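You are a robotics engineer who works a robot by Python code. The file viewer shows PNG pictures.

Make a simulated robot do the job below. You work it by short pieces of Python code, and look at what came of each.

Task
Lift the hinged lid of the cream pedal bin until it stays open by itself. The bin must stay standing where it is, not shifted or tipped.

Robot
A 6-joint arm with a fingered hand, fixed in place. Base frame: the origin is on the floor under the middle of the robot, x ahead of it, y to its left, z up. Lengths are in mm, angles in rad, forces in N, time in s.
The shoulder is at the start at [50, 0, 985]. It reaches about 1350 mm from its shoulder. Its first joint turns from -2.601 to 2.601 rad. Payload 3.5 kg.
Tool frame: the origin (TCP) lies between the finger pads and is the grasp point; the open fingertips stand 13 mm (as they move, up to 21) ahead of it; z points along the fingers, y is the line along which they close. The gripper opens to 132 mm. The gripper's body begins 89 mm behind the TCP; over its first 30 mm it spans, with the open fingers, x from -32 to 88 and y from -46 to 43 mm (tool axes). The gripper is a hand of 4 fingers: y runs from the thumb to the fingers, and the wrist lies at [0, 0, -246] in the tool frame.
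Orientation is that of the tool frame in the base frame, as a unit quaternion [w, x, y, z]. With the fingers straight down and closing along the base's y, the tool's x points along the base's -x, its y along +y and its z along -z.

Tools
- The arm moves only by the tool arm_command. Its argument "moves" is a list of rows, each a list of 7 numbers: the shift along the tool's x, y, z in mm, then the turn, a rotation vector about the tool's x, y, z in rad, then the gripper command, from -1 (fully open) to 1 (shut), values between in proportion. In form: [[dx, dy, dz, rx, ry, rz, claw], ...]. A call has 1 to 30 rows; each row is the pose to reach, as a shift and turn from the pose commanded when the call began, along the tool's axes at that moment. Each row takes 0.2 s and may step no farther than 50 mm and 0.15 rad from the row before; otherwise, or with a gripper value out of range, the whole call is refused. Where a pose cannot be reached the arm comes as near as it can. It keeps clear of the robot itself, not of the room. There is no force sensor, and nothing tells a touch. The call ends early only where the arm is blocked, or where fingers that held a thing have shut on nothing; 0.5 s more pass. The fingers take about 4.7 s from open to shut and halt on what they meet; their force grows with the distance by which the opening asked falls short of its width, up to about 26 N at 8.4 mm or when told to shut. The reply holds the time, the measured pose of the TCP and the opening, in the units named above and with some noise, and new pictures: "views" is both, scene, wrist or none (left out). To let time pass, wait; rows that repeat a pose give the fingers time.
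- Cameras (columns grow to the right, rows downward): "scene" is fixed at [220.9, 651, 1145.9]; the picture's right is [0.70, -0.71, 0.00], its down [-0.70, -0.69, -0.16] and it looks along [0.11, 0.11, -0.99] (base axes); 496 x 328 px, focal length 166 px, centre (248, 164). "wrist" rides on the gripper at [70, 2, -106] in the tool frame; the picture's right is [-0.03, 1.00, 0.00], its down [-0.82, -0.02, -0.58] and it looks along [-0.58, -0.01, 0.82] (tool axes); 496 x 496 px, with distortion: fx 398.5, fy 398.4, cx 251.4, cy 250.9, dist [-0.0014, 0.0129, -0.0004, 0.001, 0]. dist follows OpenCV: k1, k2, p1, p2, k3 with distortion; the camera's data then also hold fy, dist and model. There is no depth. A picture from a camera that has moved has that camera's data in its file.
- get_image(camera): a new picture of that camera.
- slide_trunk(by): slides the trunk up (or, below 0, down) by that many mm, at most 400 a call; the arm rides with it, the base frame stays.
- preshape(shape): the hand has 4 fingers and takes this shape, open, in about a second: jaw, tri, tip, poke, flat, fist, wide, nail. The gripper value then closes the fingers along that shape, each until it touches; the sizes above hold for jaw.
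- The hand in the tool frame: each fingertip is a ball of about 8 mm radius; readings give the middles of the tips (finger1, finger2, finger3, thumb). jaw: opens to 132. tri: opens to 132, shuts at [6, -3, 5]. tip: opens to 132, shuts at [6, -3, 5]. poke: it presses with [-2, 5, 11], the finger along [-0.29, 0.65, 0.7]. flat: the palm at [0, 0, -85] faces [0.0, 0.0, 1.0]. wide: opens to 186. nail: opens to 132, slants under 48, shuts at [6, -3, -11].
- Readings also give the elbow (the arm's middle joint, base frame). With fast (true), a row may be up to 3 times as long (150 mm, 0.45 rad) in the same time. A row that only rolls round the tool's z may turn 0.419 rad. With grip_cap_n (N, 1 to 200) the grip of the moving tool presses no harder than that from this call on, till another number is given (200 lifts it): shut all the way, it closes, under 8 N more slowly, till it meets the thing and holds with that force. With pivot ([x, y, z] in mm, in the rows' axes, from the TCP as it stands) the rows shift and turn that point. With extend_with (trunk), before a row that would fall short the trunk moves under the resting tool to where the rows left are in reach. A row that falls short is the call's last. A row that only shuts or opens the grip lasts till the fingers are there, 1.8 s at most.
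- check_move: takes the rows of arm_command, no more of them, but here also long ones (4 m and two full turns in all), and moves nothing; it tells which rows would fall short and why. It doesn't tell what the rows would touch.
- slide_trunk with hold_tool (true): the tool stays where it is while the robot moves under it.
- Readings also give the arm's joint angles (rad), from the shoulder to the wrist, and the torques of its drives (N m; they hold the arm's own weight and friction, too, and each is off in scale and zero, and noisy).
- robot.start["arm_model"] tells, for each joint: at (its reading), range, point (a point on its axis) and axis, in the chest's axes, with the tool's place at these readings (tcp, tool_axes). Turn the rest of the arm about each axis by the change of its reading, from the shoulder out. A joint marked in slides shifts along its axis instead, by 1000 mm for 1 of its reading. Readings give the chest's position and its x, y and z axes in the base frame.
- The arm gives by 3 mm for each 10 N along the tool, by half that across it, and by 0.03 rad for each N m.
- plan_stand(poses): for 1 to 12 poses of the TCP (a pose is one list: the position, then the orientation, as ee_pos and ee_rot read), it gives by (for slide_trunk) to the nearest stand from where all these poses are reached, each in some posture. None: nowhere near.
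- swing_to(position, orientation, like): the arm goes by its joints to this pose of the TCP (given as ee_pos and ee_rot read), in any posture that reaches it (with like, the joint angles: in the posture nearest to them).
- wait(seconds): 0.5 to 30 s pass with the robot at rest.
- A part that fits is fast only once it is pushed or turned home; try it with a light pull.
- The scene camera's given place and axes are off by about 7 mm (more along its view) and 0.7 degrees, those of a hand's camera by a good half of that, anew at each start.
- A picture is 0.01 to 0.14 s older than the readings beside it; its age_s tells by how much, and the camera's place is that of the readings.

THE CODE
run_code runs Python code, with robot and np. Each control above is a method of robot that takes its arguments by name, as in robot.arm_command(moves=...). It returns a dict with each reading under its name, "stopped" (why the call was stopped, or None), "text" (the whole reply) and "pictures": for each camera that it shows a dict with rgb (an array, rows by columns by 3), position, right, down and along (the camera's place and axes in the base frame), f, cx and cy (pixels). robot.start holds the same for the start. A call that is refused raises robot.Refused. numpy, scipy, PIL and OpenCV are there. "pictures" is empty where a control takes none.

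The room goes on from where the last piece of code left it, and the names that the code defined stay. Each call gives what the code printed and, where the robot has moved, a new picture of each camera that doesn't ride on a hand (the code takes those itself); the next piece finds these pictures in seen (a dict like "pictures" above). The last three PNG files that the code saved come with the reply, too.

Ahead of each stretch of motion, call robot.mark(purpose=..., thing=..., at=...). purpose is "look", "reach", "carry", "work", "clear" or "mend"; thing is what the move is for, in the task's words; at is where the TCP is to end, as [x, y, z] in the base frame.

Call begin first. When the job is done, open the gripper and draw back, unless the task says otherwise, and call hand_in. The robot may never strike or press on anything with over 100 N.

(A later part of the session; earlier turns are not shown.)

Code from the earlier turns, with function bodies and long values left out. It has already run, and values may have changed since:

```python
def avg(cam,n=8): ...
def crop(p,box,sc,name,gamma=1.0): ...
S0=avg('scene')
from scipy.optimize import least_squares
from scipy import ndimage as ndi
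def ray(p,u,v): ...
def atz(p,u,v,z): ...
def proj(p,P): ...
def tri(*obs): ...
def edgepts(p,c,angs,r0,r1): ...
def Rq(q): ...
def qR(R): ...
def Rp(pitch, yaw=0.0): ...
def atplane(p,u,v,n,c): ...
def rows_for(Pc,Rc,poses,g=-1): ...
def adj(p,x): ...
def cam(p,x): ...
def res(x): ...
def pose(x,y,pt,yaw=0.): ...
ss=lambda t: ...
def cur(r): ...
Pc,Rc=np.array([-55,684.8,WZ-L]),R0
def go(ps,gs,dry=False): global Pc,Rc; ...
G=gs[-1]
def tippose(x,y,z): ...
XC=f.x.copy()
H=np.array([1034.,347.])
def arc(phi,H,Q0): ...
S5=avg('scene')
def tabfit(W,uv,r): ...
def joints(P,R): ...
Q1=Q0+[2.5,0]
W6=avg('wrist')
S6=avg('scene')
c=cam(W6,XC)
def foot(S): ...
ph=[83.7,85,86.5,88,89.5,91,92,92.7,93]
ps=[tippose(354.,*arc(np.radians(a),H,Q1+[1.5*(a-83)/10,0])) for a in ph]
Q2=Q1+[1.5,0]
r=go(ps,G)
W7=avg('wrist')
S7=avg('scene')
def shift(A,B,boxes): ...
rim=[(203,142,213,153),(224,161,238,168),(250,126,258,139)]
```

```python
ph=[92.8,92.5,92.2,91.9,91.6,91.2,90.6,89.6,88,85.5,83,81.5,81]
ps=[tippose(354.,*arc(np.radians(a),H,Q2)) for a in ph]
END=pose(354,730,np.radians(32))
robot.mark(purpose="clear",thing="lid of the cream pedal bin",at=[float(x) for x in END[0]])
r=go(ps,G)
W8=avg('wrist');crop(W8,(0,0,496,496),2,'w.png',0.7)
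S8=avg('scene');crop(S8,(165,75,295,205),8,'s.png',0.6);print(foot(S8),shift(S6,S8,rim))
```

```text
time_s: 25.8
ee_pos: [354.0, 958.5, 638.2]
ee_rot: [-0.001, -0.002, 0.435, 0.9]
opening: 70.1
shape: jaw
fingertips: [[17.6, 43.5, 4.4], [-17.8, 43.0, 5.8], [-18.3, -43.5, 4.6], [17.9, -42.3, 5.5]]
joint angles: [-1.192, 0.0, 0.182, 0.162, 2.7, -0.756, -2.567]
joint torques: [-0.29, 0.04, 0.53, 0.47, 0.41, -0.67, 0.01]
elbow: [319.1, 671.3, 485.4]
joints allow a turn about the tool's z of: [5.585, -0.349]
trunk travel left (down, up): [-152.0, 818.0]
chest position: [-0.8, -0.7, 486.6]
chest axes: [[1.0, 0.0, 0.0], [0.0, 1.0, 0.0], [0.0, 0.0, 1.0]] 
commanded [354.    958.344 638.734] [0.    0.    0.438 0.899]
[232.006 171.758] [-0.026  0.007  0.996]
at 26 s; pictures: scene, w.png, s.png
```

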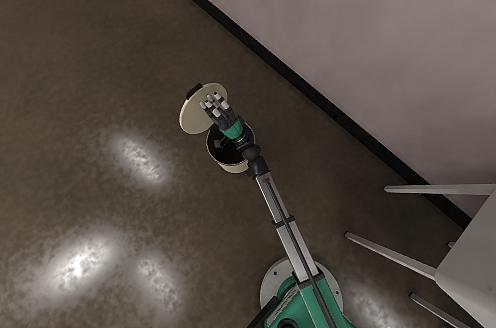

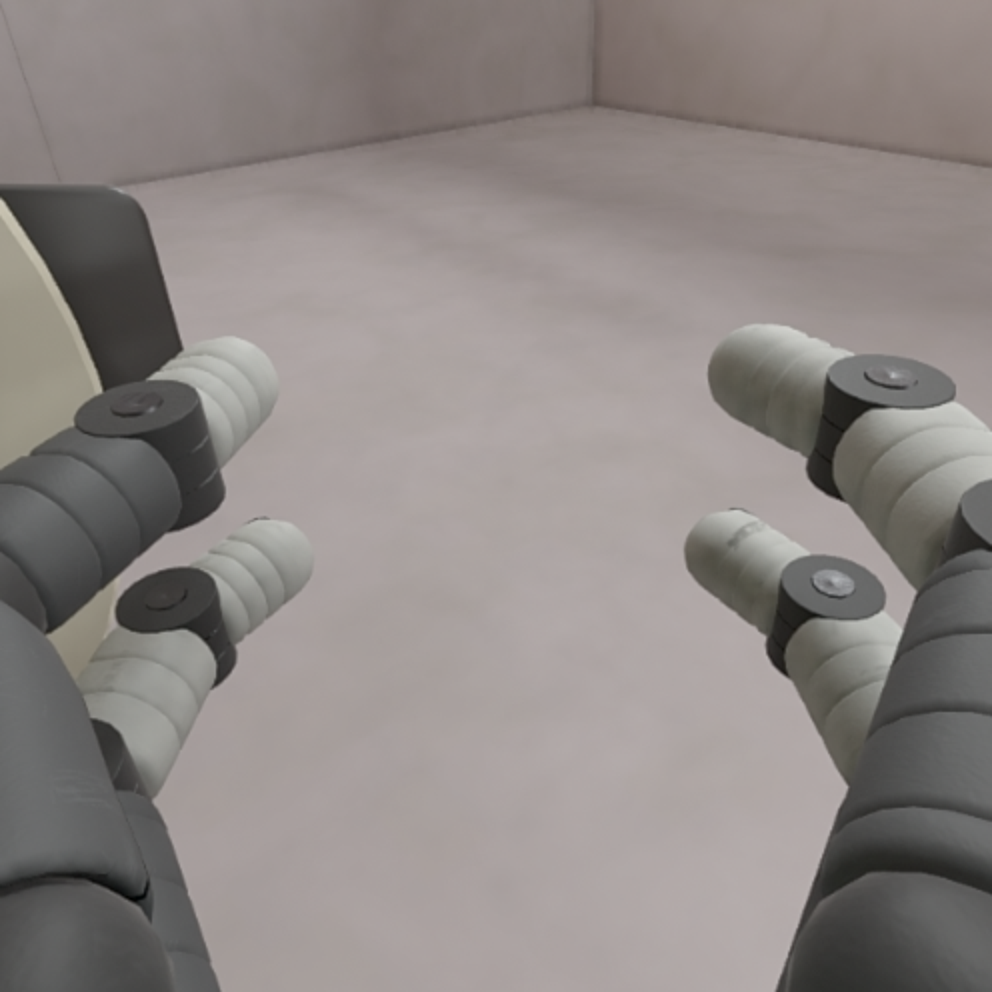

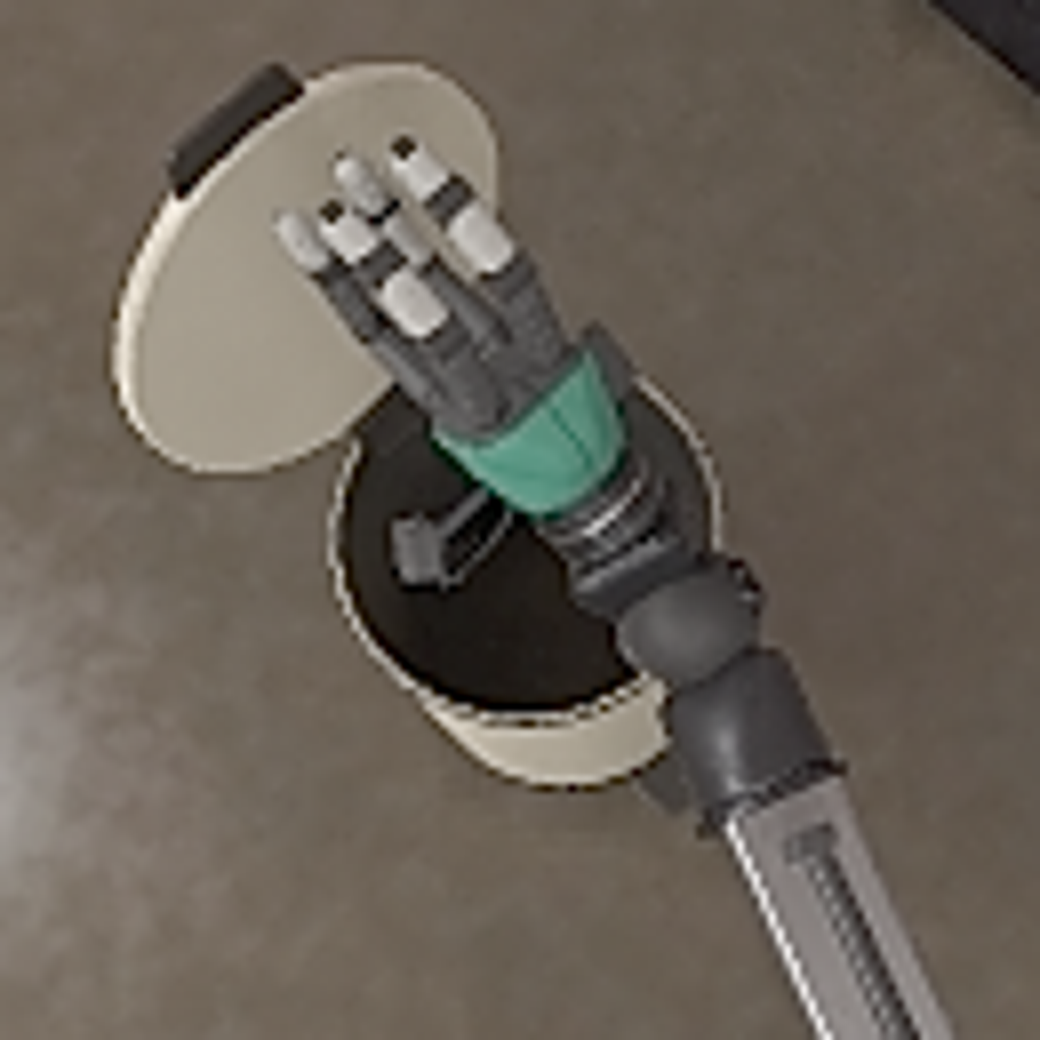

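```python
p0=np.arcsin(Rc[2,2]);y0=Pc[1];ts=np.linspace(0,1,14)[1:]
ps=[pose(354,y0+(730-y0)*ss(t),p0+(np.radians(32)-p0)*ss(t)) for t in ts]
r=go(ps,[G+(-1-G)*min(1,1.2*t) for t in ts])
S9=avg('scene')
robot.wait(seconds=2)
S10=avg('scene');crop(S10,(165,75,295,205),8,'s.png',0.6)
lid=[(176,100,190,132),(205,80,225,90)]
print('lid drift px',shift(S8,S10,lid),shift(S9,S10,lid),'rim',shift(S6,S10,rim),'foot',foot(S0),foot(S10))
```

```text
time_s: 28.7
ee_pos: [354.0, 729.4, 618.4]
ee_rot: [0.001, -0.002, 0.484, 0.875]
opening: 132.0
shape: jaw
fingertips: [[18.6, 74.0, 5.3], [-17.9, 73.8, 5.3], [-17.9, -74.4, 6.4], [17.2, -74.4, 4.7]]
joint angles: [-1.04, 0.0, 0.072, 0.052, 2.457, -0.75, -2.307]
joint torques: [0.02, 0.04, 0.56, 0.46, 0.48, -0.67, 0.05]
elbow: [303.3, 433.7, 490.3]
joints allow a turn about the tool's z of: [5.236, -0.698]
trunk travel left (down, up): [-152.0, 818.0]
chest position: [-1.1, 0.0, 488.0]
chest axes: [[1.0, 0.0, 0.0], [0.0, 1.0, 0.0], [0.0, 0.0, 1.0]] 
commanded [354.    730.    617.519] [0.    0.    0.485 0.875]
lid drift px [ 0.034 -0.015  0.97 ] [ 0.001 -0.001  1.   ] rim [-0.027 -0.057  1.016] foot [232.006 171.777] [232.006 171.768]
at 31 s; pictures: scene, s.png
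```

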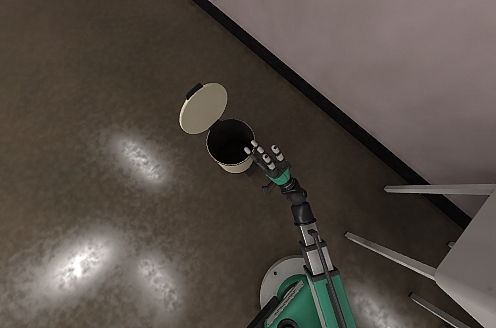

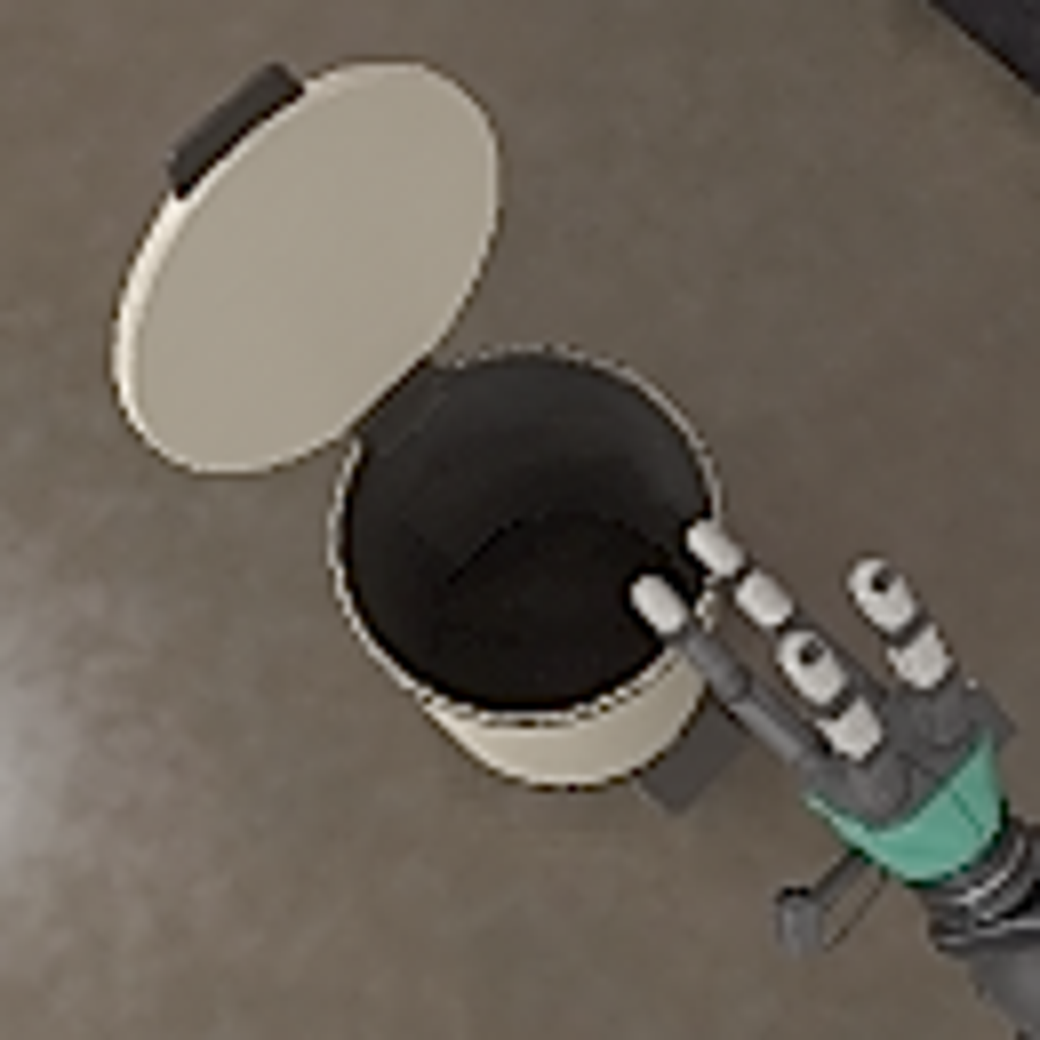

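Request:
hand_in()

```text
Handed in.
```

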